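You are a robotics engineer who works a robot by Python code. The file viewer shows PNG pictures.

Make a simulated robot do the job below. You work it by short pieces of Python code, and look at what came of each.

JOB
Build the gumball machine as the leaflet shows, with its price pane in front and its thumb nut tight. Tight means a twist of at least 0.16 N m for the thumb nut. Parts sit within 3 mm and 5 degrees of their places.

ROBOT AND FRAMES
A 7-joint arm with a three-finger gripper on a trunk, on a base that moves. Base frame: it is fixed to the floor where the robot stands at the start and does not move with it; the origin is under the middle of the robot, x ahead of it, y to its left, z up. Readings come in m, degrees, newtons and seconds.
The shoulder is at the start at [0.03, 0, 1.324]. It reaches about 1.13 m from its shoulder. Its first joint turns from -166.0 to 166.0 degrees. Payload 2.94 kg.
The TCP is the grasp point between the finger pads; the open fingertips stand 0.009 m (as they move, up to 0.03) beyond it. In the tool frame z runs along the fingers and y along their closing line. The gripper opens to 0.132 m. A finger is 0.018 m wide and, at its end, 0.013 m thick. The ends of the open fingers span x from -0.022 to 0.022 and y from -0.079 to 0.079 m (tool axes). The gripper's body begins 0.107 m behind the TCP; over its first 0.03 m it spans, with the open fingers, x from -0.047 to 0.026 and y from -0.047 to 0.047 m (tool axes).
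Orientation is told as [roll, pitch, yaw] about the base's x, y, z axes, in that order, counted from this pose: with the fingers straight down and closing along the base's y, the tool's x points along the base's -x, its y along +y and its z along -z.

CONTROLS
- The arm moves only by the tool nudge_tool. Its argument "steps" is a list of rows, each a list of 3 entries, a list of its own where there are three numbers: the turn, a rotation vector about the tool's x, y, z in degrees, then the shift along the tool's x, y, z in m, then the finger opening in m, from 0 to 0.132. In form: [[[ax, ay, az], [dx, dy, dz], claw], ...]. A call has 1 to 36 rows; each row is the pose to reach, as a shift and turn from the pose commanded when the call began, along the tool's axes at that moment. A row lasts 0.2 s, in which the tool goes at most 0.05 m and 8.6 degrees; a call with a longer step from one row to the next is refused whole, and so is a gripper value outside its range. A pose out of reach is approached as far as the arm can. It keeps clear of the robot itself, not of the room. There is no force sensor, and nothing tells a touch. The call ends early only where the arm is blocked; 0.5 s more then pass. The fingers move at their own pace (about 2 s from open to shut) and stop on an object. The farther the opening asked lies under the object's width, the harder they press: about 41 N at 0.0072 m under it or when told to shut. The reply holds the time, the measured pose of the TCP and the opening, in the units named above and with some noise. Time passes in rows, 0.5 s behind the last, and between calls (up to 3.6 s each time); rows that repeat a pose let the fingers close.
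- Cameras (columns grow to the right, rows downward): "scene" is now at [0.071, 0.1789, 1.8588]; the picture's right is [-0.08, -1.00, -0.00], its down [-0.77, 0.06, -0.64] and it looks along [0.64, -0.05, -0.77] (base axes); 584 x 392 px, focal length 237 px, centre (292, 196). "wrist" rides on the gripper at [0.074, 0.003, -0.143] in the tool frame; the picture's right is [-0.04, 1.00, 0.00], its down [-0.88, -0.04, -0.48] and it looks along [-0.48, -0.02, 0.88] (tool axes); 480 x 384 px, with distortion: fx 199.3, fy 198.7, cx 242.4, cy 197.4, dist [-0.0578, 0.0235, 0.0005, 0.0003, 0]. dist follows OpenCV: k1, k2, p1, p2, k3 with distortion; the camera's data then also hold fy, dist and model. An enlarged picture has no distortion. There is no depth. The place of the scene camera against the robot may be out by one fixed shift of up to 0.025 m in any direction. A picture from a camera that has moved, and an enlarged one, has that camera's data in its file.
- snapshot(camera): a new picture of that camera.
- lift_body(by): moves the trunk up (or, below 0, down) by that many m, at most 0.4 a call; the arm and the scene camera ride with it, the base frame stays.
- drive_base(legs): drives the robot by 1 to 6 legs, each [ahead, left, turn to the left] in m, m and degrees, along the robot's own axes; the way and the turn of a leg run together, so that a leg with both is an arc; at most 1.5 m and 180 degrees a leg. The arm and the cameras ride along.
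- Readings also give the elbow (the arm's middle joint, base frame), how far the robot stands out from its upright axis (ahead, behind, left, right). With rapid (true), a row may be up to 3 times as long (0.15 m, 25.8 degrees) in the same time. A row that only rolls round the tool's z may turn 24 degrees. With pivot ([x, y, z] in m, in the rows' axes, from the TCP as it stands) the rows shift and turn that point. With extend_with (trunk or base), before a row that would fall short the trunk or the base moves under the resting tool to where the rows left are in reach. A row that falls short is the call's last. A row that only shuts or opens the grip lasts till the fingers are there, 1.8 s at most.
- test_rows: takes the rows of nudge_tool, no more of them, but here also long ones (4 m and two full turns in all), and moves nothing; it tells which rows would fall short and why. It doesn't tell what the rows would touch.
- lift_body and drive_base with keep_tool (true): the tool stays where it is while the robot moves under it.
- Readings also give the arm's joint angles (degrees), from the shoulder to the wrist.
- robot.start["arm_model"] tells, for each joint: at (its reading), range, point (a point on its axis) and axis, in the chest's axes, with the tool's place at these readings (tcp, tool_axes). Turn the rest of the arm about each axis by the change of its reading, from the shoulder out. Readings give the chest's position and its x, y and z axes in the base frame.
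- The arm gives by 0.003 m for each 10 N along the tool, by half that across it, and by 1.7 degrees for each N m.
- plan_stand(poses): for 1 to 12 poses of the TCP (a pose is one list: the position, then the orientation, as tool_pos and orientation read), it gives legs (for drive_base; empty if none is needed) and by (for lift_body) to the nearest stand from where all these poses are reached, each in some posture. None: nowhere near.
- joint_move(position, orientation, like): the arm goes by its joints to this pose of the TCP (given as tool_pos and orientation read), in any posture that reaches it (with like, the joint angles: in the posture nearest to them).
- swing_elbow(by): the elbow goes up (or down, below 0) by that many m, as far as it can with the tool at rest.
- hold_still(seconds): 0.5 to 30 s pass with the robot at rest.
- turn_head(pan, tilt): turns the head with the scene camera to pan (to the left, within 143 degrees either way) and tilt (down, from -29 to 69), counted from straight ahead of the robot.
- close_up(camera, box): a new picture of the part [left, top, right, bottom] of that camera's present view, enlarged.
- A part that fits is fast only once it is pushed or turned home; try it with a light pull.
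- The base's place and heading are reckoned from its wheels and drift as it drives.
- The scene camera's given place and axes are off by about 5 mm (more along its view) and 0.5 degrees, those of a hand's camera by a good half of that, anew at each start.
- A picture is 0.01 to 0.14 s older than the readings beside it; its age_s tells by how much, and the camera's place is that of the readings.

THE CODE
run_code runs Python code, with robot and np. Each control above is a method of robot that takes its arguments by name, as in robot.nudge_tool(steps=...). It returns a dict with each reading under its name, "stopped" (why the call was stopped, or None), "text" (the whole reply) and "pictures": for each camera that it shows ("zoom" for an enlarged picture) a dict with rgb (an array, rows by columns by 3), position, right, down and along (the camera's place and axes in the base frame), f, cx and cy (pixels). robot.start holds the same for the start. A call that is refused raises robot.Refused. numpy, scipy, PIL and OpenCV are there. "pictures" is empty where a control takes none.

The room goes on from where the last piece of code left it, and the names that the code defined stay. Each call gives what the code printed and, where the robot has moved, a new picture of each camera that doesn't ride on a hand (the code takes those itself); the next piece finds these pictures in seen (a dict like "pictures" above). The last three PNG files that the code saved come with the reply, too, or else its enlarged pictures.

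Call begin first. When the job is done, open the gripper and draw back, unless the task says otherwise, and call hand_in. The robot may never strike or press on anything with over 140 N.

Request:
begin()

```text
The code runs in /workdir/runs/start0.
time: 0.0
tool_pos: [0.3788, -0.372, 1.0904]
orientation: [0.1, 0.0, 0.0]
width: 0.132
joint angles: [47.1, 12.9, 31.0, 101.1, 0.1, 34.9, -47.1]
elbow: [0.1902, -0.1714, 1.675]
trunk travel left (down, up): [-0.388, 0.152]
robot x, y, heading: [0.0007, 0.0014, 0.1]
stands out: [0.445, 0.27, 0.27, 0.461]
chest position: [0.0039, -0.0032, 1.3236]
chest axes: [[1.0, 0.0, -0.0032], [0.0, 1.0, 0.0019], [0.0032, -0.0019, 1.0]]
head pan, tilt: [-4.5, 50.0]
at 0 s; pictures: scene
```

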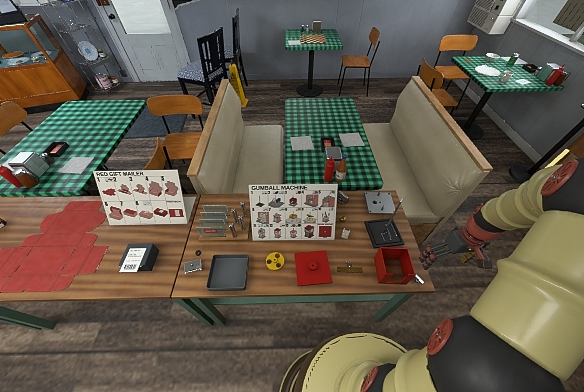

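```python
print(robot.start.keys())
print(robot.start['arm_model'])
from PIL import Image
def save(p,name):
    Image.fromarray(p['rgb']).save(name)
r=robot.close_up(camera='scene',box=[245,180,343,246])
print(r['text'])
z=r['pictures']['zoom']; print(z['rgb'].shape,{k:v for k,v in z.items() if k!='rgb'})
save(z,'a.png')
r=robot.close_up(camera='scene',box=[175,190,305,300]); save(r['pictures']['zoom'],'b.png')
r=robot.close_up(camera='scene',box=[290,180,440,300]); save(r['pictures']['zoom'],'c.png')
```

```text
dict_keys(['stopped', 'text', 'time', 'tool_pos', 'orientation', 'width', 'joint angles', 'elbow', 'trunk travel left (down, up)', 'robot x, y, heading', 'stands out', 'chest position', 'chest axes', 'head pan, tilt', 'pictures', 'arm_model'])
{'at': [47.07, 12.86, 30.98, 101.14, 0.09, 34.9, -47.15], 'range': [[-164.0, 164.0], [-84.0, 118.0], [-26.0, 95.0], [2.0, 147.0], [-164.0, 164.0], [-115.0, 115.0], [-172.0, 172.0]], 'point': [[0.0263, 0.0022, -0.1768], [0.0258, 0.0025, 0.0012], [0.059, -0.0335, 0.2193], [0.1844, -0.1686, 0.3525], [0.2595, -0.2492, 0.2685], [0.37, -0.3676, 0.0392], [0.3704, -0.3678, -0.0308]], 'axis': [[0.0032, -0.0019, -1.0], [0.7322, 0.6811, 0.001], [0.7322, 0.6811, 0.001], [0.7322, 0.6811, 0.001], [0.3935, -0.4218, -0.8169], [0.7331, 0.6801, 0.0019], [0.0053, -0.0029, -1.0]], 'slides': [False, False, False, False, False, False, False], 'tcp': [0.3714, -0.3684, -0.2287], 'tool_axes': [[-1.0, 0.0, -0.0053], [0.0, 1.0, -0.0029], [0.0053, -0.0029, -1.0]]}
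5.94 times; it has an f, cx and cy of its own
(392, 584, 3) {'position': array([0.071 , 0.1789, 1.8588]), 'right': array([-0.0785, -0.9969, -0.0016]), 'down': array([-0.7658,  0.0614, -0.6401]), 'along': array([ 0.6382, -0.049 , -0.7683]), 'f': 1409.6, 'cx': 280.1, 'cy': 95.0, 'age_s': 0.077}
at 0 s; pictures: a.png, b.png, c.png
```

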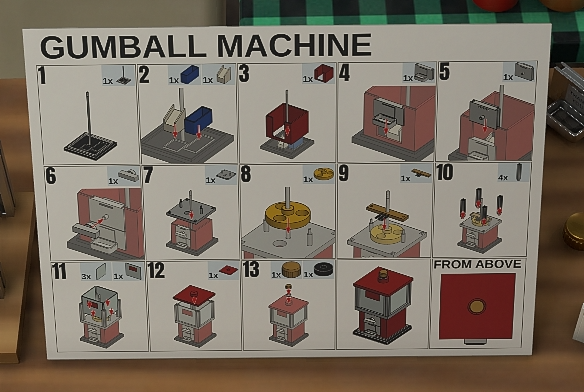

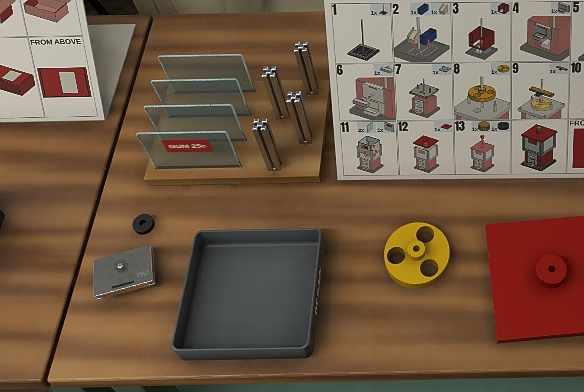

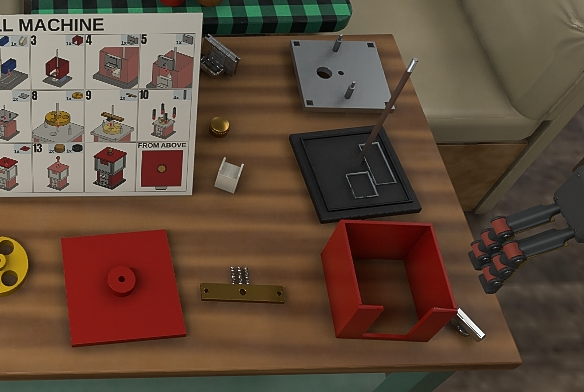

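```python
import cv2
def zoom(cam,box,name,scale=2):
    r=robot.close_up(camera=cam,box=box); z=r['pictures']['zoom']
    im=Image.fromarray(z['rgb']); im=im.resize((im.width*scale,im.height*scale),Image.LANCZOS); im.save(name)
    return z
z=zoom('scene',[250,188,298,220],'a.png')
z=zoom('scene',[292,188,340,220],'b.png')
z=zoom('scene',[250,210,298,242],'c.png')
```

```text
at 0 s; pictures: a.png, b.png, c.png
```

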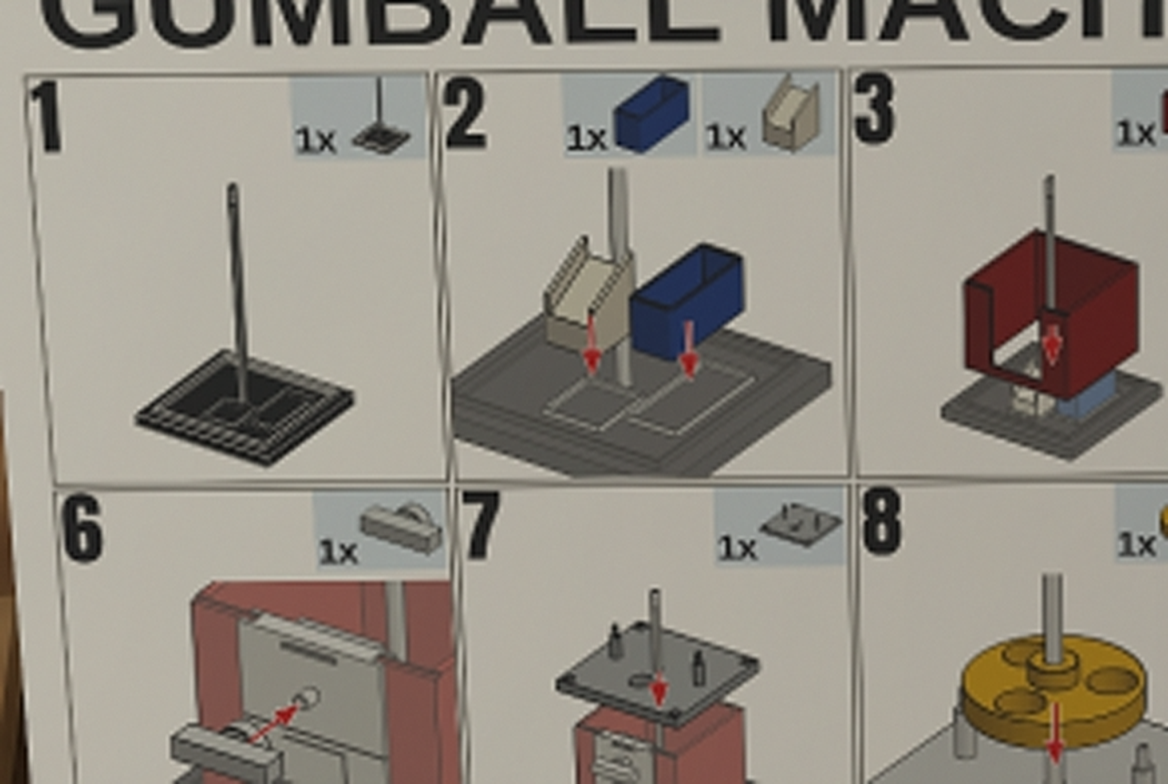

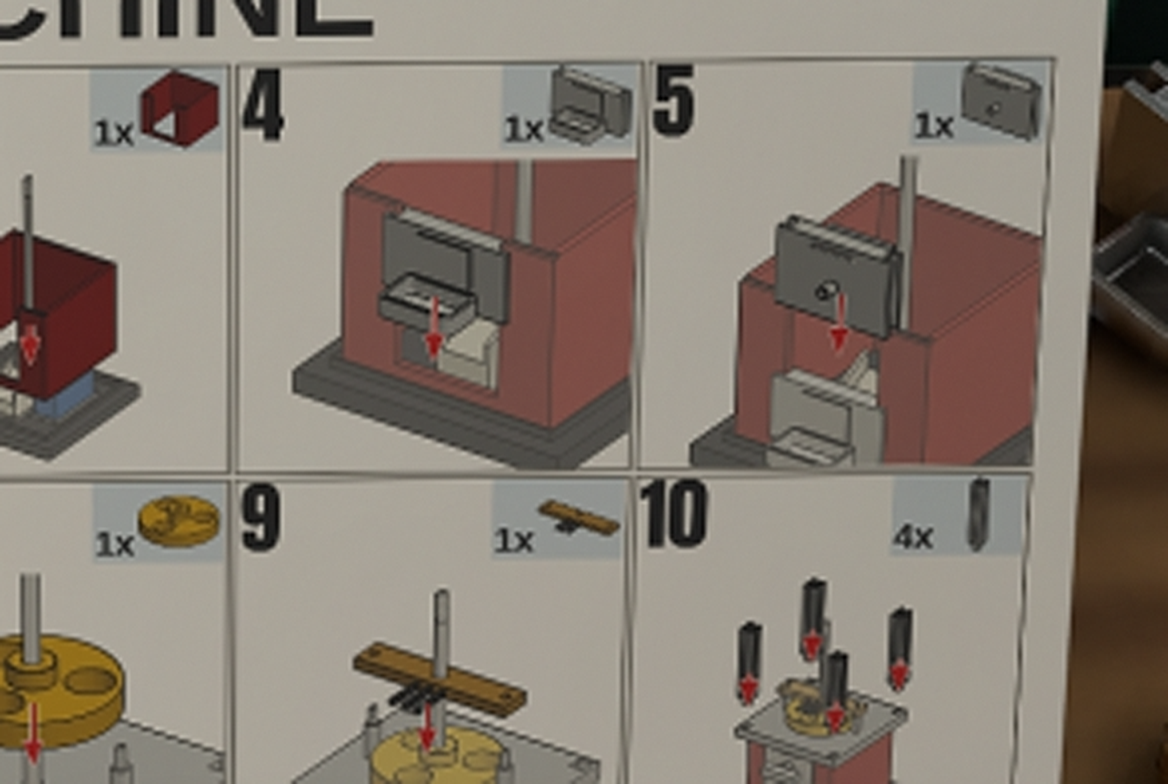

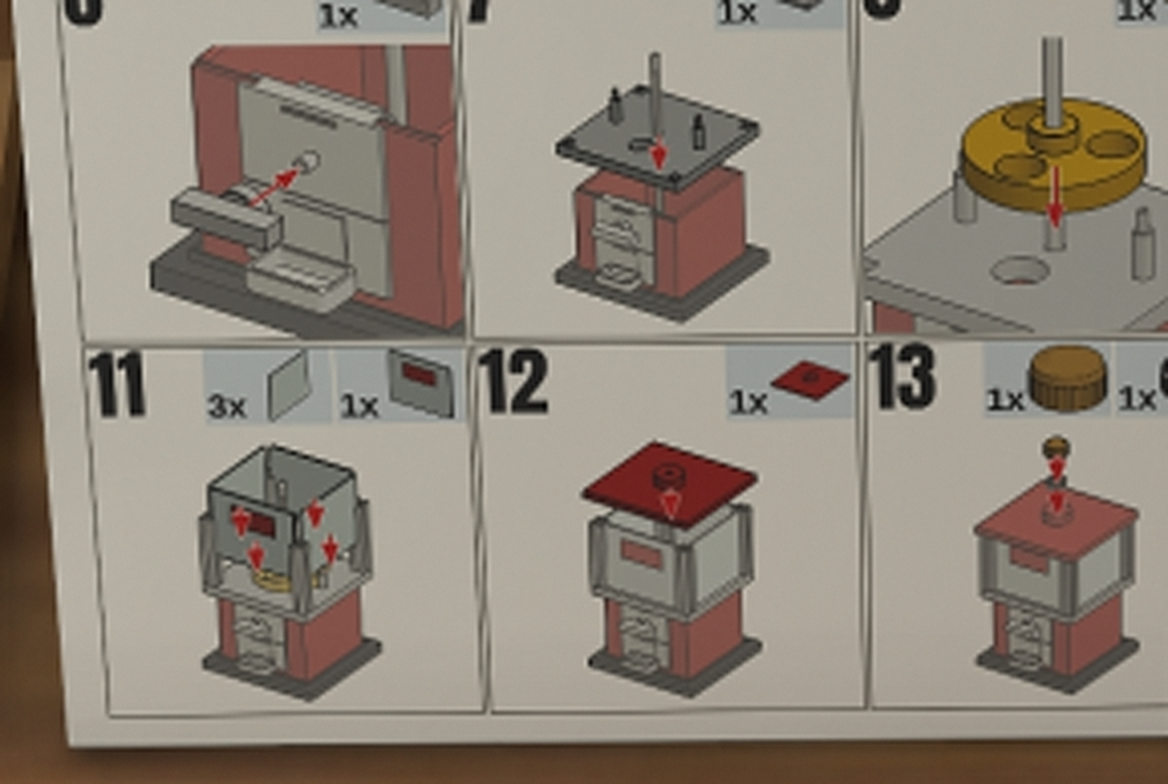

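```python
z=zoom('scene',[292,210,340,242],'a.png')
z=zoom('scene',[335,185,425,245],'b.png')
z=zoom('scene',[340,240,430,300],'c.png')
```

```text
at 0 s; pictures: a.png, b.png, c.png
```

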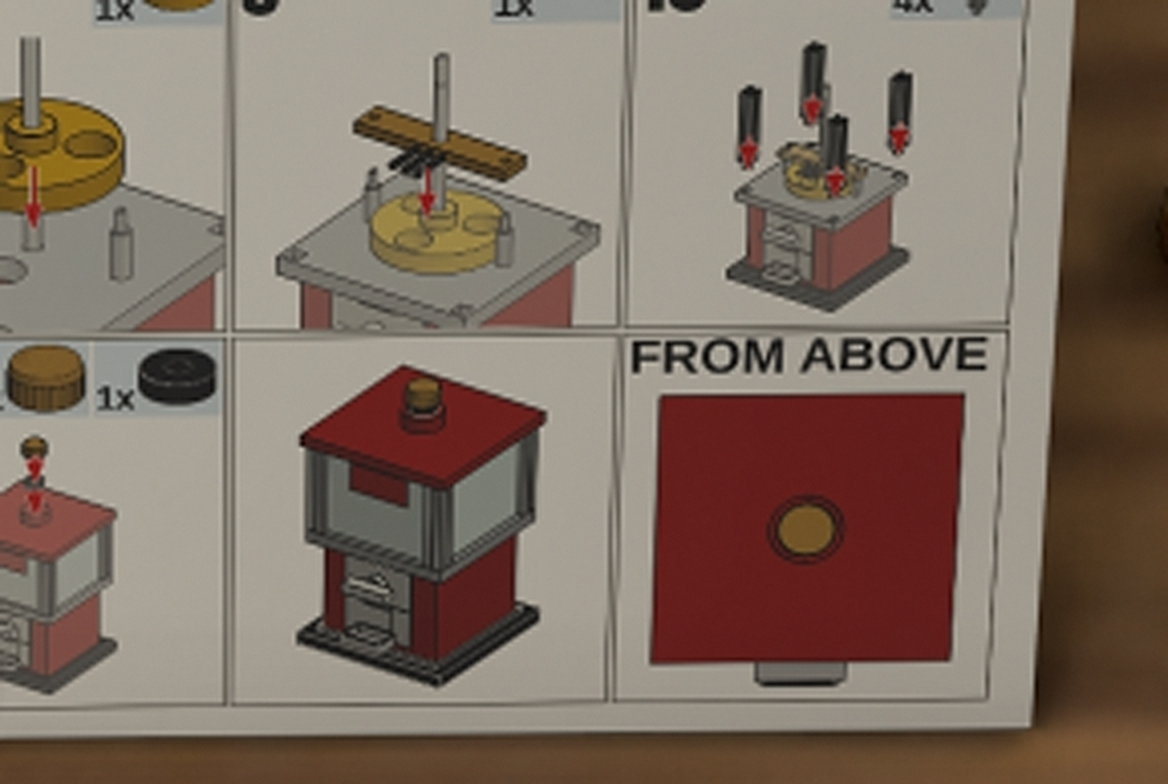

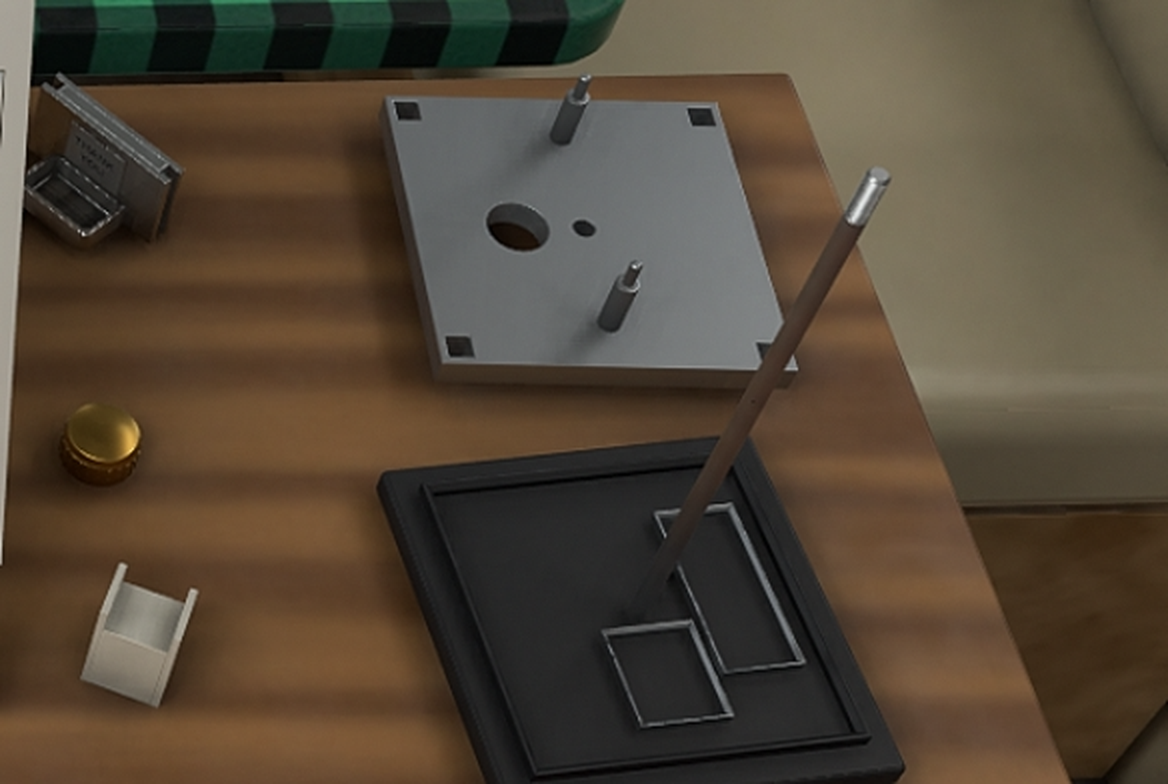

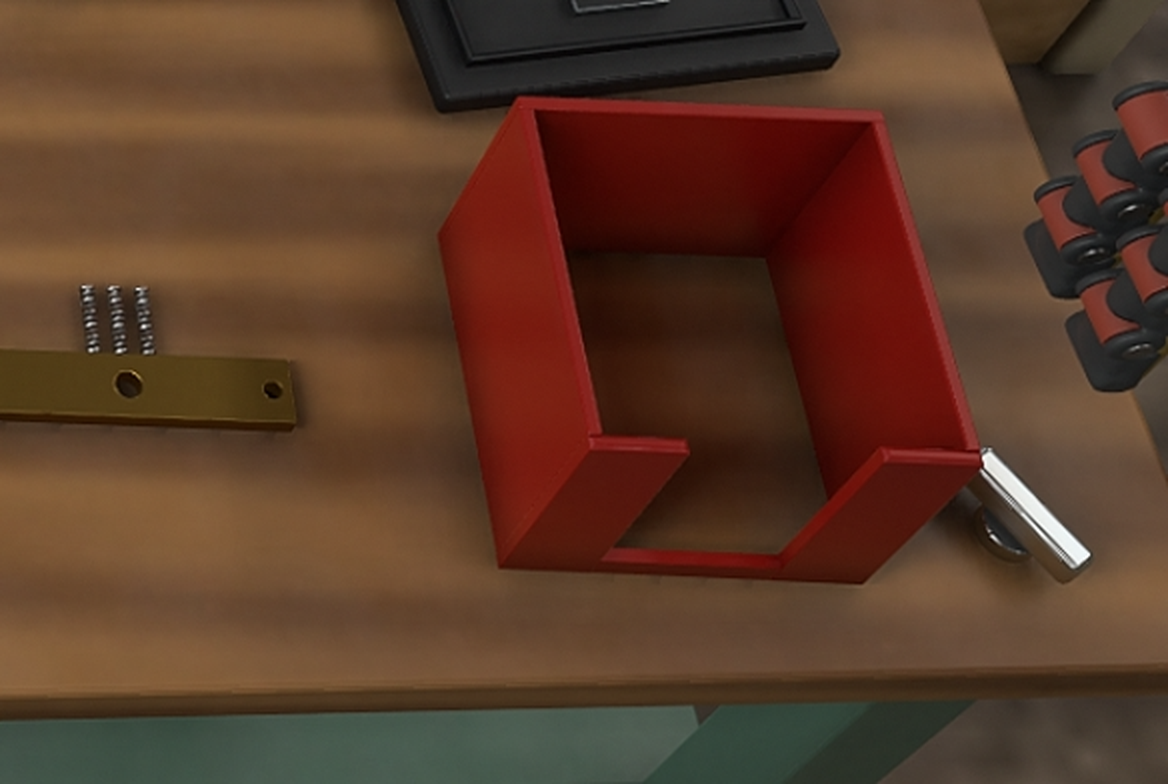

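```python
z=zoom('scene',[180,190,260,245],'a.png')
z=zoom('scene',[172,240,262,300],'b.png')
z=zoom('scene',[255,240,345,300],'c.png')
```

```text
at 0 s; pictures: a.png, b.png, c.png
```

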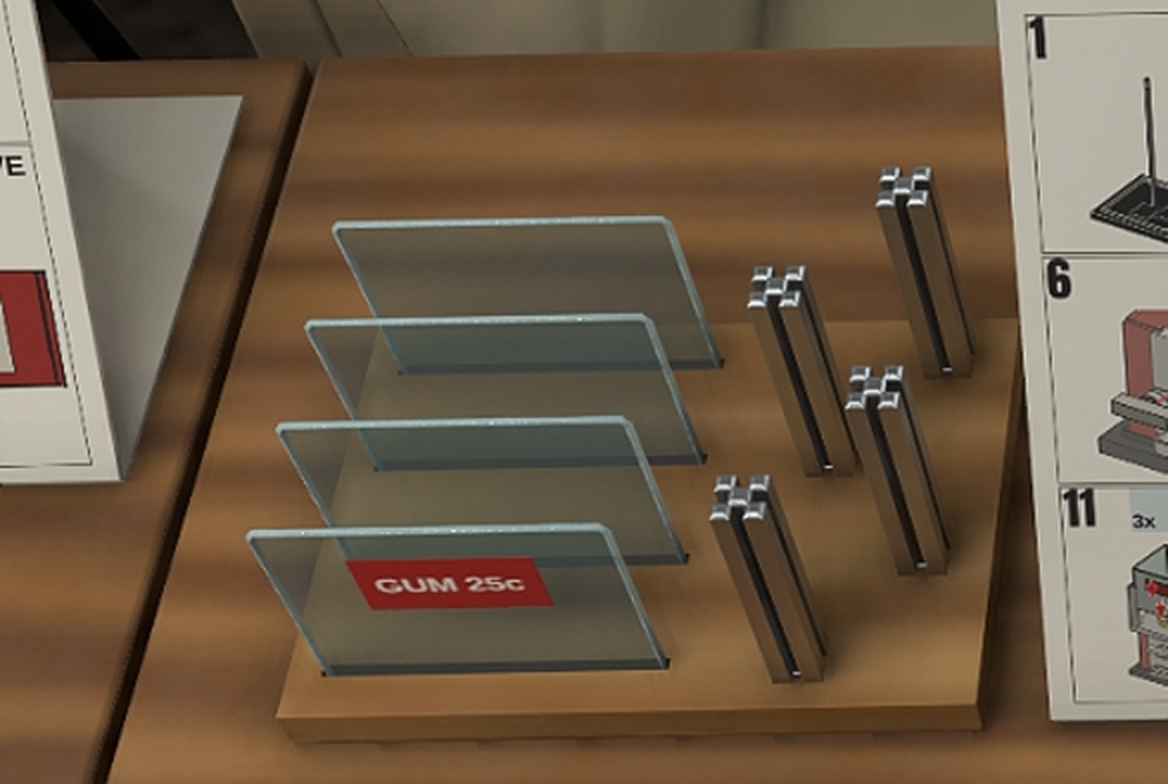

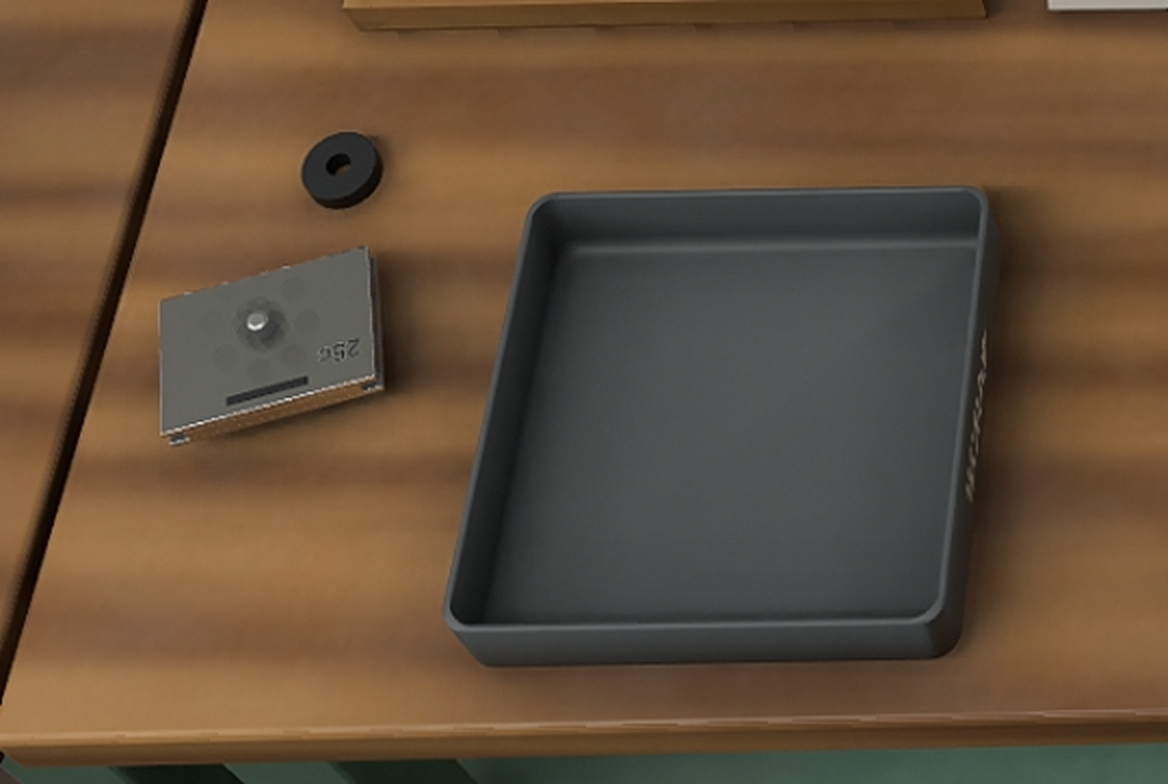

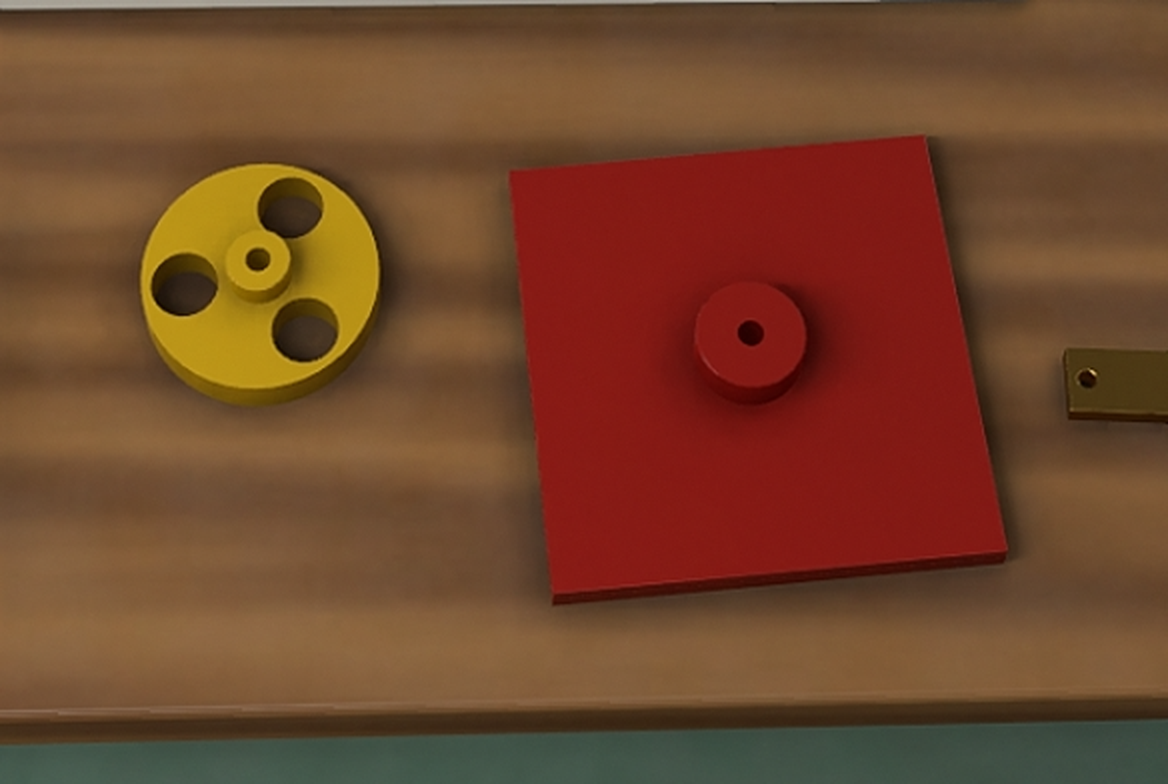

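```python
import time, os
from scipy.spatial.transform import Rotation as Rot, Slerp
np.set_printoptions(precision=4,suppress=True,linewidth=150)
R0=np.diag([-1.,1,-1])
def o2R(o): return Rot.from_euler('xyz',o,degrees=True).as_matrix()@R0
def R2o(R): return Rot.from_matrix(R@R0).as_euler('xyz',degrees=True)
r=robot.snapshot(camera='wrist'); print(r['text']); print(r.keys())
w=r['pictures']['wrist']; print({k:v for k,v in w.items() if k!='rgb'})
Image.fromarray(w['rgb']).resize((960,768),Image.LANCZOS).save('a.png')
z=zoom('scene',[405,200,525,290],'b.png')
print(os.listdir('.'))
```

```text
taken
dict_keys(['stopped', 'text', 'taken', 'pictures'])
{'position': array([ 0.3039, -0.3706,  1.2334]), 'right': array([0.0436, 0.9991, 0.002 ]), 'down': array([ 0.8794, -0.0393,  0.4745]), 'along': array([ 0.4741, -0.0189, -0.8802]), 'f': 199.3, 'cx': 242.4, 'cy': 197.4, 'fy': 198.7, 'dist': array([-0.0578,  0.0235,  0.0005,  0.0003,  0.    ]), 'model': 'radial', 'age_s': 0.081}
['now.json', '.link', '.new', 'a.png', '.mark', 'c.png', '.shown', 'printed.txt', 'pics', 'b.png']
at 0 s; pictures: a.png, b.png
```

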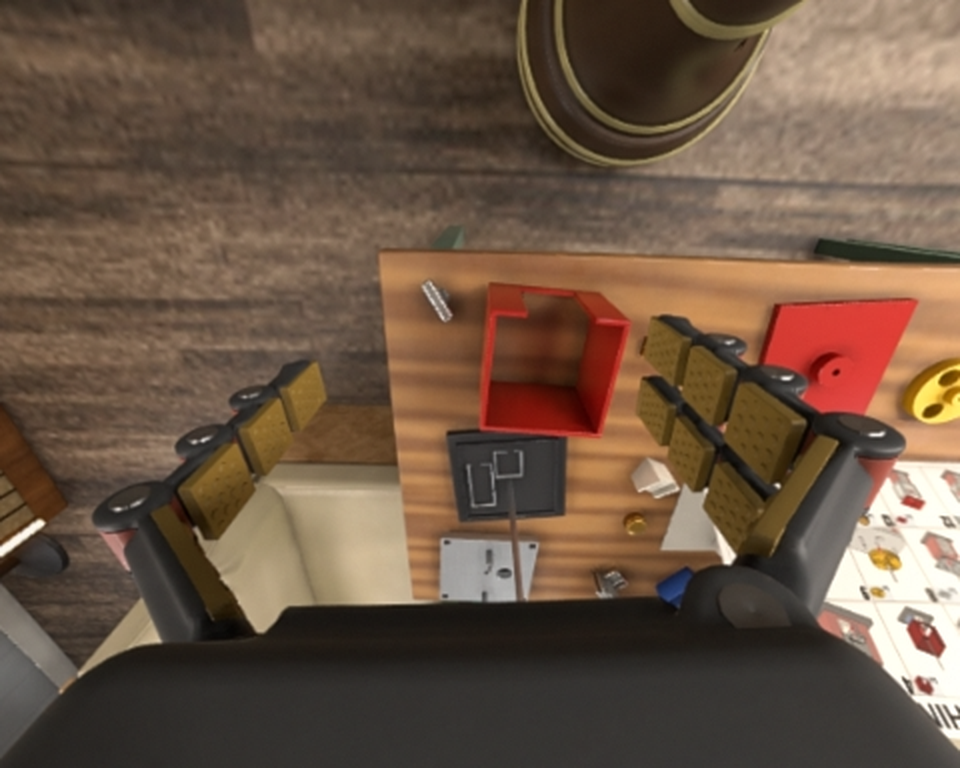

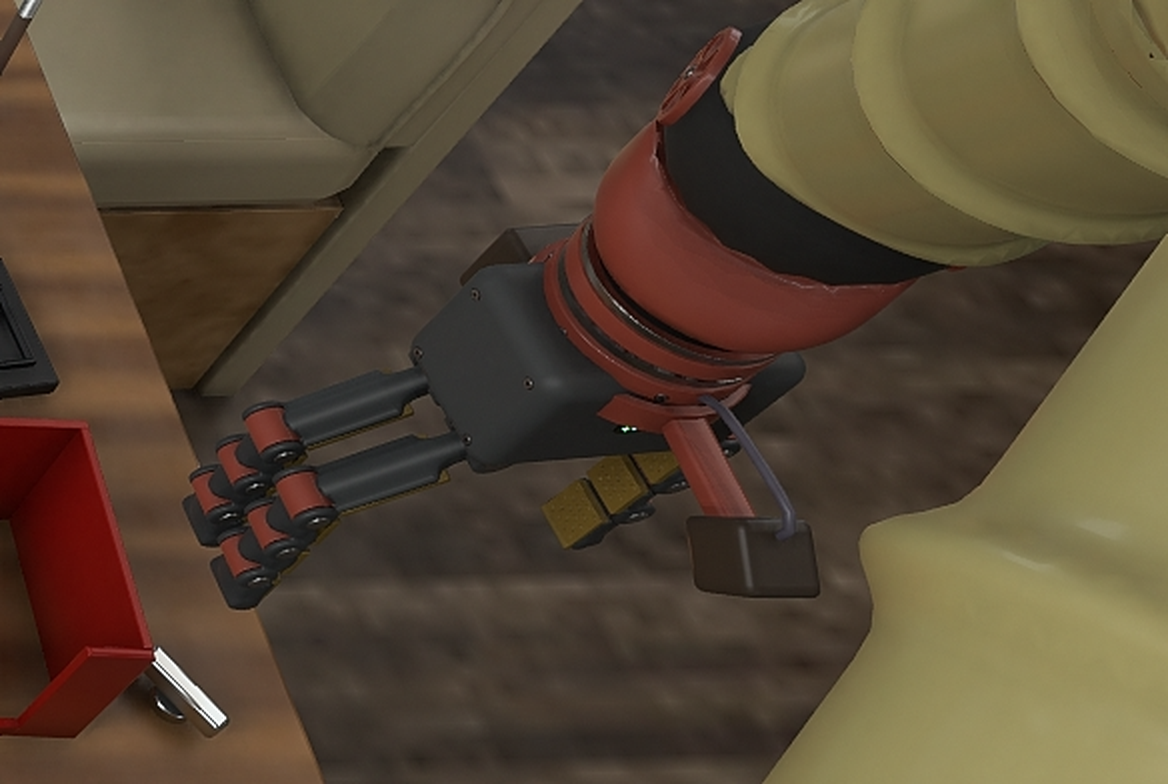

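```python
lib = r'''
import numpy as np, cv2, time, pickle
from PIL import Image
from scipy.spatial.transform import Rotation as Rot, Slerp
from scipy.optimize import least_squares
np.set_printoptions(precision=4,suppress=True,linewidth=150)
R0=np.diag([-1.,1,-1])
def o2R(o): return Rot.from_euler('xyz',o,degrees=True).as_matrix()@R0
def R2o(R): return Rot.from_matrix(R@R0).as_euler('xyz',degrees=True)
def camR(p):
    M=np.array([p['right'],p['down'],p['along']],float).T
    U,_,V=np.linalg.svd(M); return U@V
def camK(p): return np.array([[p['f'],0,p['cx']],[0,p.get('fy',p['f']),p['cy']],[0,0,1.]])
def ray(p,u,v):
    if 'dist' in p and p['dist'] is not None:
        x,y=cv2.undistortPoints(np.array([[[u,v]]],float),camK(p),np.array(p['dist'],float))[0,0]
    else:
        x=(u-p['cx'])/p['f']; y=(v-p['cy'])/p.get('fy',p['f'])
    d=camR(p)@np.array([x,y,1.]); return np.array(p['position'],float),d/np.linalg.norm(d)
def proj(p,P):
    P=np.atleast_2d(np.array(P,float)); Q=(P-np.array(p['position']))@camR(p)
    d=np.array(p['dist'],float) if ('dist' in p and p['dist'] is not None) else np.zeros(5)
    uv=cv2.projectPoints(Q.reshape(-1,1,3),np.zeros(3),np.zeros(3),camK(p),d)[0].reshape(-1,2)
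    return uv if len(uv)>1 else uv[0]
def onz(p,u,v,z):
    o,d=ray(p,u,v); return o+d*(z-o[2])/d[2]
def tri(obs):
    A=np.zeros((3,3));b=np.zeros(3);rs=[]
    for p,u,v in obs:
        o,d=ray(p,u,v); M=np.eye(3)-np.outer(d,d); A+=M;b+=M@o; rs.append((o,M))
    X=np.linalg.solve(A,b)
    return X,np.array([np.linalg.norm(M@(X-o)) for o,M in rs])
'''
open('lib.py','w').write(lib); exec(lib)
s0=robot.start['pictures']['scene']; w0=w
print(tri([(s0,435.5,291.5),(w0,190,125)]))
print(tri([(s0,335+878/1168*90,185+178/784*60.4),(w0,261,300)]))
print(tri([(s0,335+103/1168*90,185+430/784*60.4),(w0,318,261)]))
print(tri([(s0,255+750/1168*90,240+333/784*60.4),(w0,418,186)]))
print(tri([(s0,340+880/1168*90,240+113/784*60.4),(w0,240.5,214)]))
print(tri([(s0,340+518/1168*90,240+98/784*60.4),(w0,301,217.5)]))
```

```text
(array([ 0.368 , -0.4884,  0.7681]), array([0.0033, 0.0033]))
(array([ 0.698 , -0.3624,  0.9983]), array([0.0287, 0.0287]))
(array([ 0.7823, -0.1539,  0.7865]), array([0.0005, 0.0005]))
(array([0.5195, 0.0486, 0.8068]), array([0.0012, 0.0012]))
(array([ 0.5349, -0.3838,  0.8771]), array([0.0008, 0.0008]))
(array([ 0.5464, -0.2561,  0.8837]), array([0.0001, 0.0001]))
at 0 s; pictures: none, as the robot has not moved
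```

```python
for i in range(5):
    r=robot.hold_still(seconds=0.5); w=robot.snapshot(camera='wrist')['pictures']['wrist']
    print(r['tool_pos'],r['orientation'],r['width'],w['position'],w['right'],w['along'])
print(r['text'])
```

```text
[0.3791, -0.3722, 1.0907] [0.1, 0.0, 0.0] 0.132 [ 0.3044 -0.3709  1.2337] [0.0435 0.9991 0.0029] [ 0.4732 -0.0181 -0.8808]
[0.379, -0.3721, 1.0906] [0.1, 0.0, 0.0] 0.132 [ 0.3043 -0.3708  1.2337] [0.0436 0.9991 0.0029] [ 0.4732 -0.018  -0.8808]
[0.379, -0.3721, 1.0906] [0.1, 0.0, 0.0] 0.132 [ 0.3043 -0.3708  1.2337] [0.0436 0.9991 0.0029] [ 0.4732 -0.0181 -0.8808]
[0.379, -0.3721, 1.0906] [0.1, 0.0, 0.0] 0.132 [ 0.3043 -0.3708  1.2337] [0.0436 0.9991 0.0029] [ 0.4732 -0.0181 -0.8807]
[0.379, -0.3721, 1.0906] [0.1, 0.0, 0.0] 0.132 [ 0.3043 -0.3708  1.2337] [0.0436 0.9991 0.0029] [ 0.4732 -0.0181 -0.8808]
time: 2.5
tool_pos: [0.379, -0.3721, 1.0906]
orientation: [0.1, 0.0, 0.0]
width: 0.132
joint angles: [47.1, 12.9, 30.9, 101.1, 0.1, 35.0, -47.1]
elbow: [0.1902, -0.1714, 1.675]
trunk travel left (down, up): [-0.388, 0.152]
robot x, y, heading: [0.0007, 0.0014, 0.1]
stands out: [0.445, 0.27, 0.27, 0.461]
chest position: [0.0039, -0.0032, 1.3236]
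chest axes: [[1.0, 0.0, -0.0032], [0.0, 1.0, 0.0019], [0.0032, -0.0019, 1.0]]
head pan, tilt: [-4.5, 50.0]
at 3 s; pictures: scene
```

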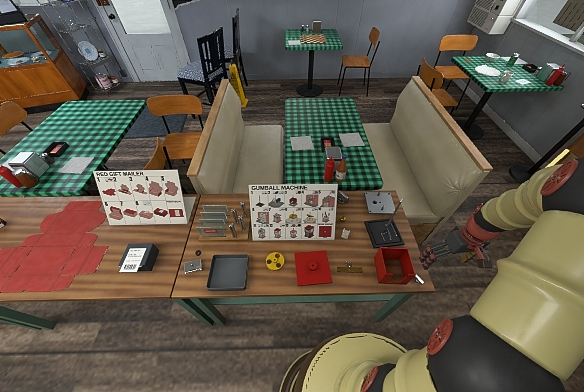

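```python
lib2 = r'''
class St: pass
if 'S' not in globals():
    S=St(); S.p=np.array(robot.start['tool_pos'],float); S.R=o2R(robot.start['orientation']); S.w=0.132; S.r=robot.start
def sync(r=None):
    if r is None: r=robot.hold_still(seconds=0.5)
    S.r=r; S.p=np.array(r['tool_pos'],float); S.R=o2R(r['orientation'])
def mkrows(wps,v=0.03,w=6.0,p0=None,Rs=None,w0=None,ease=True):
    # wps: list of (p,R,width) ; returns list of abs poses
    p0=S.p if p0 is None else p0; Ra=S.R if Rs is None else Rs; wa=S.w if w0 is None else w0
    out=[]
    for p,R,wd in wps:
        p=np.array(p,float); rv=Rot.from_matrix(Ra.T@R).as_rotvec()
        n=max(1,int(np.ceil(max(np.linalg.norm(p-p0)/v,np.degrees(np.linalg.norm(rv))/w)-1e-9)))
        ts=np.arange(1,n+1)/n
        if ease and n>=3:
            ts=np.concatenate([[0.35/n],(np.arange(1,n+1)-0.0)/n]) if False else ts
            k=np.concatenate([[0.4],np.ones(n-1),[0.6,0.3]]); ts=np.cumsum(k)/k.sum()
        for t in ts: out.append((p0+(p-p0)*t,Ra@Rot.from_rotvec(rv*t).as_matrix(),wd))
        p0=p;Ra=R;wa=wd
    return out
def rel(poses):
    return [[np.degrees(Rot.from_matrix(S.R.T@R).as_rotvec()).tolist(),(S.R.T@(p-S.p)).tolist(),float(wd)] for p,R,wd in poses]
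def report(r,tag=''):
    e=(np.array(r['tool_pos'])-S.p)*1000; ea=np.degrees(Rot.from_matrix(o2R(r['orientation'])@S.R.T).as_rotvec())
    print(tag,'pos',r['tool_pos'],'ori',r['orientation'],'w',r['width'],'err',np.round(e,1),np.round(ea,1),('STOP '+str(r['stopped'])) if r['stopped'] else '')
class Stopped(Exception): pass
def run(poses,quiet=False,strict=True):
    r=None
    while poses:
        # keep rotation relative to start below 170 deg
        n=min(36,len(poses))
        for i in range(n):
            if np.linalg.norm(Rot.from_matrix(S.R.T@poses[i][1]).as_rotvec())>np.radians(160): n=i;break
        ch=poses[:n]; poses=poses[n:]
        r=robot.nudge_tool(steps=rel(ch)); S.r=r
        S.p,S.R,S.w=ch[-1][0].copy(),ch[-1][1].copy(),ch[-1][2]
        if r['stopped'] or np.linalg.norm(np.array(r['tool_pos'])-S.p)>0.02:
            report(r,'!!'); print(r['text']); sync(r)
            if strict: raise Stopped(r['stopped'])
            return r
    if not quiet: report(r)
    return r
def asR(o):
    if o is None: return S.R
    o=np.array(o,float); return o if o.shape==(3,3) else o2R(o)
def go(p=None,o=None,wd=None,v=0.03,w=6.0,quiet=False,strict=True):
    return run(mkrows([(S.p if p is None else p,asR(o),S.w if wd is None else wd)],v,w),quiet,strict)
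def mv(dx=0,dy=0,dz=0,**k): return go(S.p+np.array([dx,dy,dz]),**k)
def grip(wd,n=3,quiet=False):
    return run([(S.p,S.R,wd)]*n,quiet)
def test(wps):
    rows=rel([(np.array(p,float),asR(o),S.w) for p,o in wps]); r=robot.test_rows(steps=rows); print(r['text']); return r
def snap(name=None,scale=2,cam='wrist'):
    p=robot.snapshot(camera=cam)['pictures'][cam]; p['tool']=(np.array(S.r['tool_pos']),np.array(S.r['orientation']))
    if name: Image.fromarray(p['rgb']).resize((p['rgb'].shape[1]*scale,p['rgb'].shape[0]*scale),Image.LANCZOS).save(name)
    return p
'''
open('lib2.py','w').write(lib2); exec(lib2)
sync()
test([([0.45,-0.3,1.12],[0,0,0]),([0.62,-0.3,1.12],[0,0,0]),([0.75,-0.1,1.12],[0,0,0]),([0.9,-0.05,1.12],[0,0,0]),([0.9,-0.05,0.8],[0,0,0])])
go([0.5,-0.3,1.12],[0,0,0])
W=[snap('a.png')]
go([0.65,-0.2,1.12],[0,0,0])
W.append(snap('b.png'))
print(S.r['text'])
```

```text
would fall short: row 4, 5 (row 4: the arm is stretched; short by 0.007 m and 0.0 degrees; no clear posture reaches the last pose from here; it does with the base 0.1 m ahead and 0.0 to the left and the trunk moved by -0.15; it does with the tool turned by [0.0, -30.0, 0.0] degrees about the base axes; with extend_with the robot looks for a place from which the rows are in reach)
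 pos [0.4971, -0.2994, 1.1206] ori [0.1, 0.0, 0.0] w 0.132 err [-2.9  0.6  0.6] [0.1 0.  0. ] 
 pos [0.6495, -0.1975, 1.1209] ori [0.1, 0.1, 0.0] w 0.132 err [-0.5  2.5  0.9] [ 0.1  0.1 -0. ] 
time: 7.7
tool_pos: [0.6495, -0.1975, 1.1209]
orientation: [0.1, 0.1, 0.0]
width: 0.132
joint angles: [17.9, 27.8, 22.9, 80.0, 0.1, 49.2, -18.0]
elbow: [0.3198, -0.0941, 1.632]
joints allow a turn about the tool's z of: [190.0, -150.0]
trunk travel left (down, up): [-0.388, 0.152]
robot x, y, heading: [0.0007, 0.0014, 0.1]
stands out: [0.712, 0.27, 0.271, 0.287]
chest position: [0.007, -0.0005, 1.3233]
chest axes: [[1.0, 0.0001, -0.0053], [0.0, 1.0, 0.0007], [0.0053, -0.0007, 1.0]]
head pan, tilt: [-4.5, 50.0]
at 8 s; pictures: scene, a.png, b.png
```

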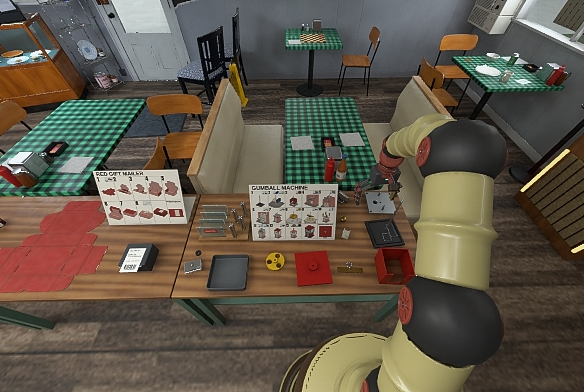

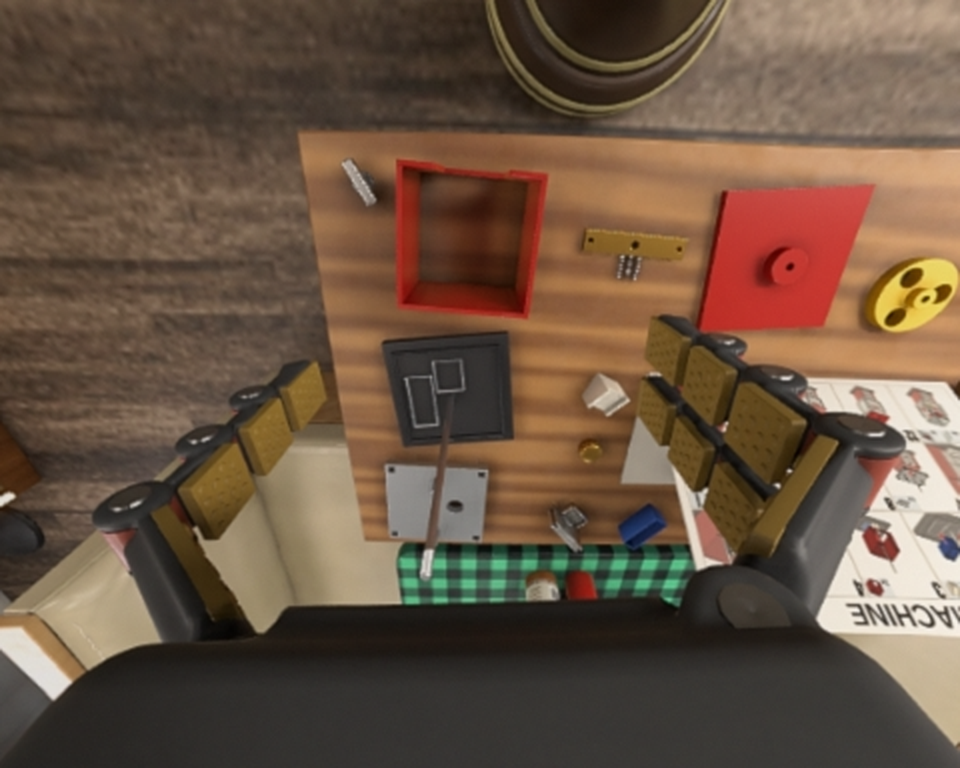

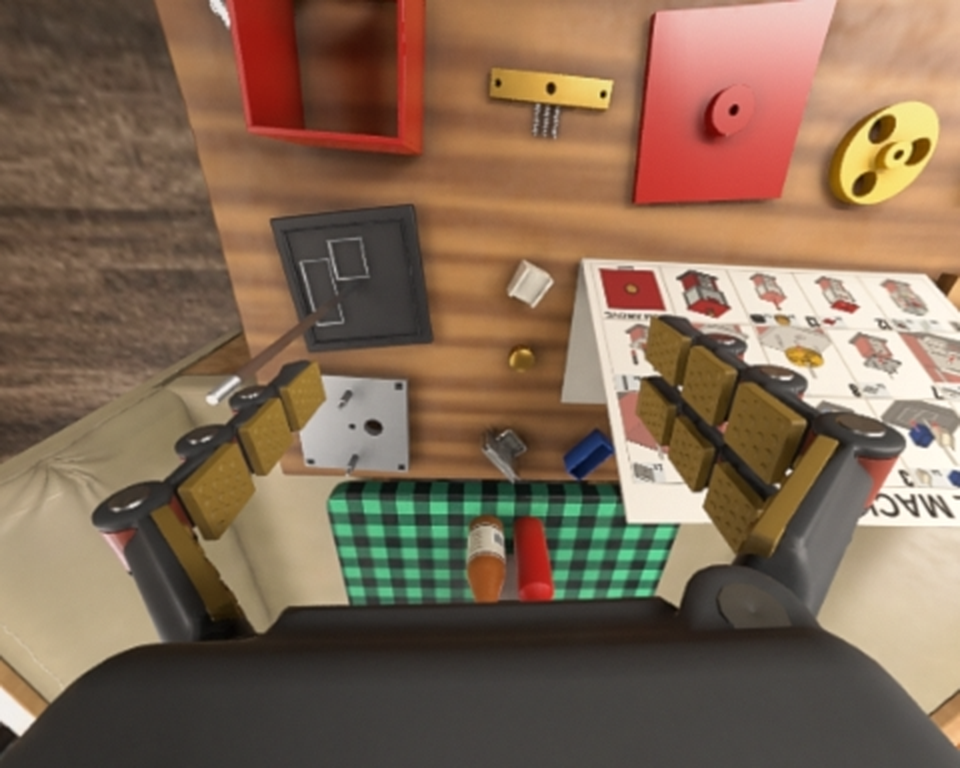

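```python
r=robot.hold_still(seconds=0.5); report(r)
r=robot.hold_still(seconds=1); report(r)
t=time.time()
r=robot.close_up(camera='wrist',box=[200,110,320,250]); z=r['pictures']['zoom']; print(time.time()-t, r['text'], z['rgb'].shape,{k:v for k,v in z.items() if k!='rgb'})
Image.fromarray(z['rgb']).resize((z['rgb'].shape[1]*2,z['rgb'].shape[0]*2),Image.LANCZOS).save('a.png')
t=time.time()
r=robot.close_up(camera='wrist',box=[130,100,210,164]); z=r['pictures']['zoom']; print(time.time()-t, r['text'], z['rgb'].shape,{k:v for k,v in z.items() if k!='rgb'})
Image.fromarray(z['rgb']).resize((z['rgb'].shape[1]*2,z['rgb'].shape[0]*2),Image.LANCZOS).save('b.png')
w=snap(); print({k:v for k,v in w.items() if k!='rgb'})
```

```text
pos [0.6496, -0.1975, 1.1208] ori [0.1, 0.0, 0.0] w 0.132 err [-0.4  2.5  0.8] [0.1 0.  0. ] 
 pos [0.6497, -0.1975, 1.1208] ori [0.1, 0.0, 0.0] w 0.132 err [-0.3  2.5  0.8] [0.1 0.  0. ] 
0.5424556732177734 2.69 times; it has an f, cx and cy of its own (384, 480, 3) {'position': array([ 0.5763, -0.1958,  1.2656]), 'right': array([0.0419, 0.9992, 0.0004]), 'down': array([ 0.8804, -0.0371,  0.4727]), 'along': array([ 0.4722, -0.0194, -0.8813]), 'f': 536.6, 'cx': 191.3, 'cy': 240.2, 'age_s': 0.091}
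0.4880084991455078 5.75 times; it has an f, cx and cy of its own (384, 480, 3) {'position': array([ 0.5763, -0.1958,  1.2656]), 'right': array([0.0419, 0.9992, 0.0004]), 'down': array([ 0.8804, -0.0371,  0.4727]), 'along': array([ 0.4722, -0.0194, -0.8813]), 'f': 1145.0, 'cx': 665.1, 'cy': 576.9, 'age_s': 0.091}
{'position': array([ 0.5763, -0.1958,  1.2656]), 'right': array([0.0419, 0.9992, 0.0004]), 'down': array([ 0.8804, -0.0371,  0.4727]), 'along': array([ 0.4722, -0.0194, -0.8813]), 'f': 199.3, 'cx': 242.4, 'cy': 197.4, 'fy': 198.7, 'dist': array([-0.0578,  0.0235,  0.0005,  0.0003,  0.    ]), 'model': 'radial', 'age_s': 0.091, 'tool': (array([ 0.6495, -0.1975,  1.1209]), array([0.1, 0.1, 0. ]))}
at 9 s; pictures: scene, a.png, b.png
```

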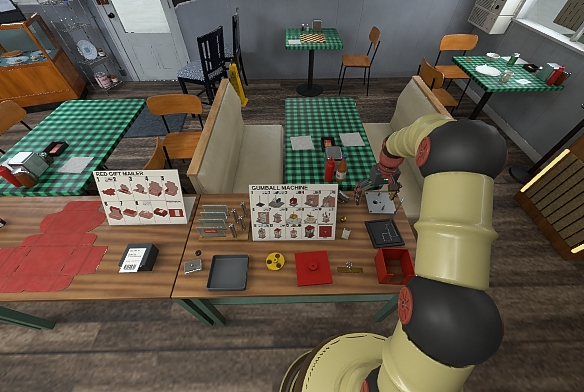

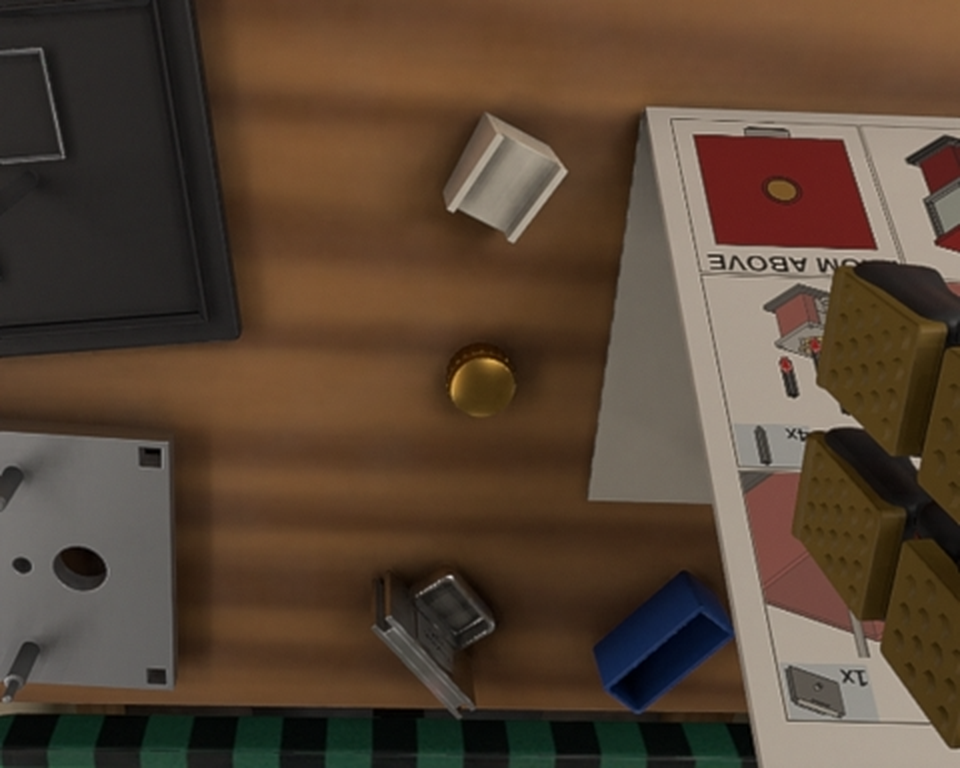

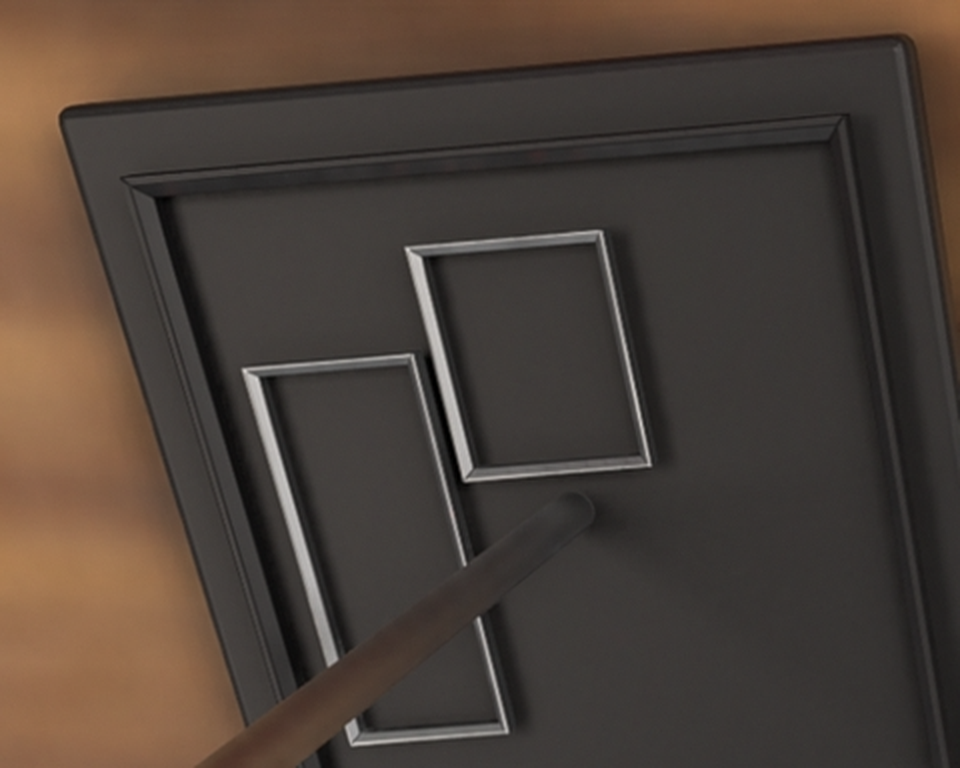

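```python
lib3 = r'''
def cu(box,cam='wrist'):
    z=robot.close_up(camera=cam,box=[float(b) for b in box])['pictures']['zoom']; return z
def mosaic(box=(0,0,480,304),k=3.0):
    # pinhole hi-res picture made of enlarged tiles
    l,t,r_,b=box; tw,th=480/k,384/k
    nx=max(1,int(np.ceil((r_-l-4)/(tw*0.93)))); ny=max(1,int(np.ceil((b-t-4)/(th*0.93))))
    xs=np.linspace(l,r_-tw,nx) if nx>1 else [min(max((l+r_-tw)/2,0),480-tw)]; ys=np.linspace(t,b-th,ny) if ny>1 else [min(max((t+b-th)/2,0),384-th)]
    T=[cu([x,y,x+tw,y+th]) for y in ys for x in xs]
    f=199.3*k
    x0=min(-z['cx']/z['f'] for z in T); x1=max((479-z['cx'])/z['f'] for z in T)
    y0=min(-z['cy']/z['f'] for z in T); y1=max((383-z['cy'])/z['f'] for z in T)
    Wd,H=int((x1-x0)*f)+1,int((y1-y0)*f)+1; cx,cy=-x0*f,-y0*f
    acc=np.zeros((H,Wd,3),np.float32); ws=np.zeros((H,Wd),np.float32)
    wy=np.minimum(np.arange(384)+1,384-np.arange(384)); wx=np.minimum(np.arange(480)+1,480-np.arange(480))
    wt=(np.outer(np.minimum(wy,40),np.minimum(wx,40))).astype(np.float32)
    for z in T:
        assert np.allclose(z['along'],T[0]['along'],atol=3e-4)
        s=f/z['f']; M=np.array([[s,0,cx-s*z['cx']],[0,s,cy-s*z['cy']]])
        w_=cv2.warpAffine(wt,M,(Wd,H)); acc+=cv2.warpAffine(z['rgb'].astype(np.float32),M,(Wd,H),flags=cv2.INTER_CUBIC,borderMode=cv2.BORDER_REPLICATE)*w_[...,None]; ws+=w_
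    p={k_:T[0][k_] for k_ in ('position','right','down','along')}
    p.update(rgb=np.clip(acc/np.maximum(ws,1e-6)[...,None],0,255).astype(np.uint8),f=f,cx=cx,cy=cy,tool=(np.array(S.r['tool_pos']),np.array(S.r['orientation'])))
    return p
def save(p,name,scale=1):
    im=Image.fromarray(p['rgb'] if isinstance(p,dict) else p)
    if scale!=1: im=im.resize((int(im.width*scale),int(im.height*scale)),Image.LANCZOS)
    im.save(name)
'''
open('lib3.py','w').write(lib3); exec(lib3)
CAL=[]
poses=[([0.55,-0.1,1.12],[0,0,0]),([0.5,0.1,1.08],[0,0,0]),([0.55,-0.1,1.1],[0,0,50]),([0.52,0.0,1.05],[0,-20,20]),([0.52,0.25,1.08],[0,0,-45])]
test(poses)
for i,(p,o) in enumerate(poses):
    go(p,o); S.r=robot.hold_still(seconds=0.5); t=time.time()
    CAL.append(mosaic(k=2.5)); print(time.time()-t)
save(CAL[1],'a.png'); save(CAL[3],'b.png')
```

```text
every row is in reach
 pos [0.549, -0.0999, 1.1212] ori [0.1, 0.0, 0.0] w 0.132 err [-1.   0.1  1.2] [0.1 0.  0. ] 
5.916109561920166
 pos [0.4965, 0.101, 1.0807] ori [-0.1, 0.1, 0.0] w 0.132 err [-3.5  1.   0.7] [-0.1  0.1  0. ] 
5.243485927581787
 pos [0.5479, -0.0986, 1.1002] ori [-0.2, 0.1, 49.9] w 0.132 err [-2.1  1.4  0.2] [-0.2 -0.1 -0.1] 
5.01324987411499
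 pos [0.518, 0.0004, 1.0505] ori [-0.2, -19.6, 19.9] w 0.132 err [-2.   0.4  0.5] [-0.3  0.3 -0.2] 
4.928260326385498
 pos [0.5179, 0.2514, 1.0806] ori [-0.3, -0.2, -45.1] w 0.132 err [-2.1  1.4  0.6] [-0.4  0.1 -0.1] 
5.1291115283966064
at 25 s; pictures: scene, a.png, b.png
```

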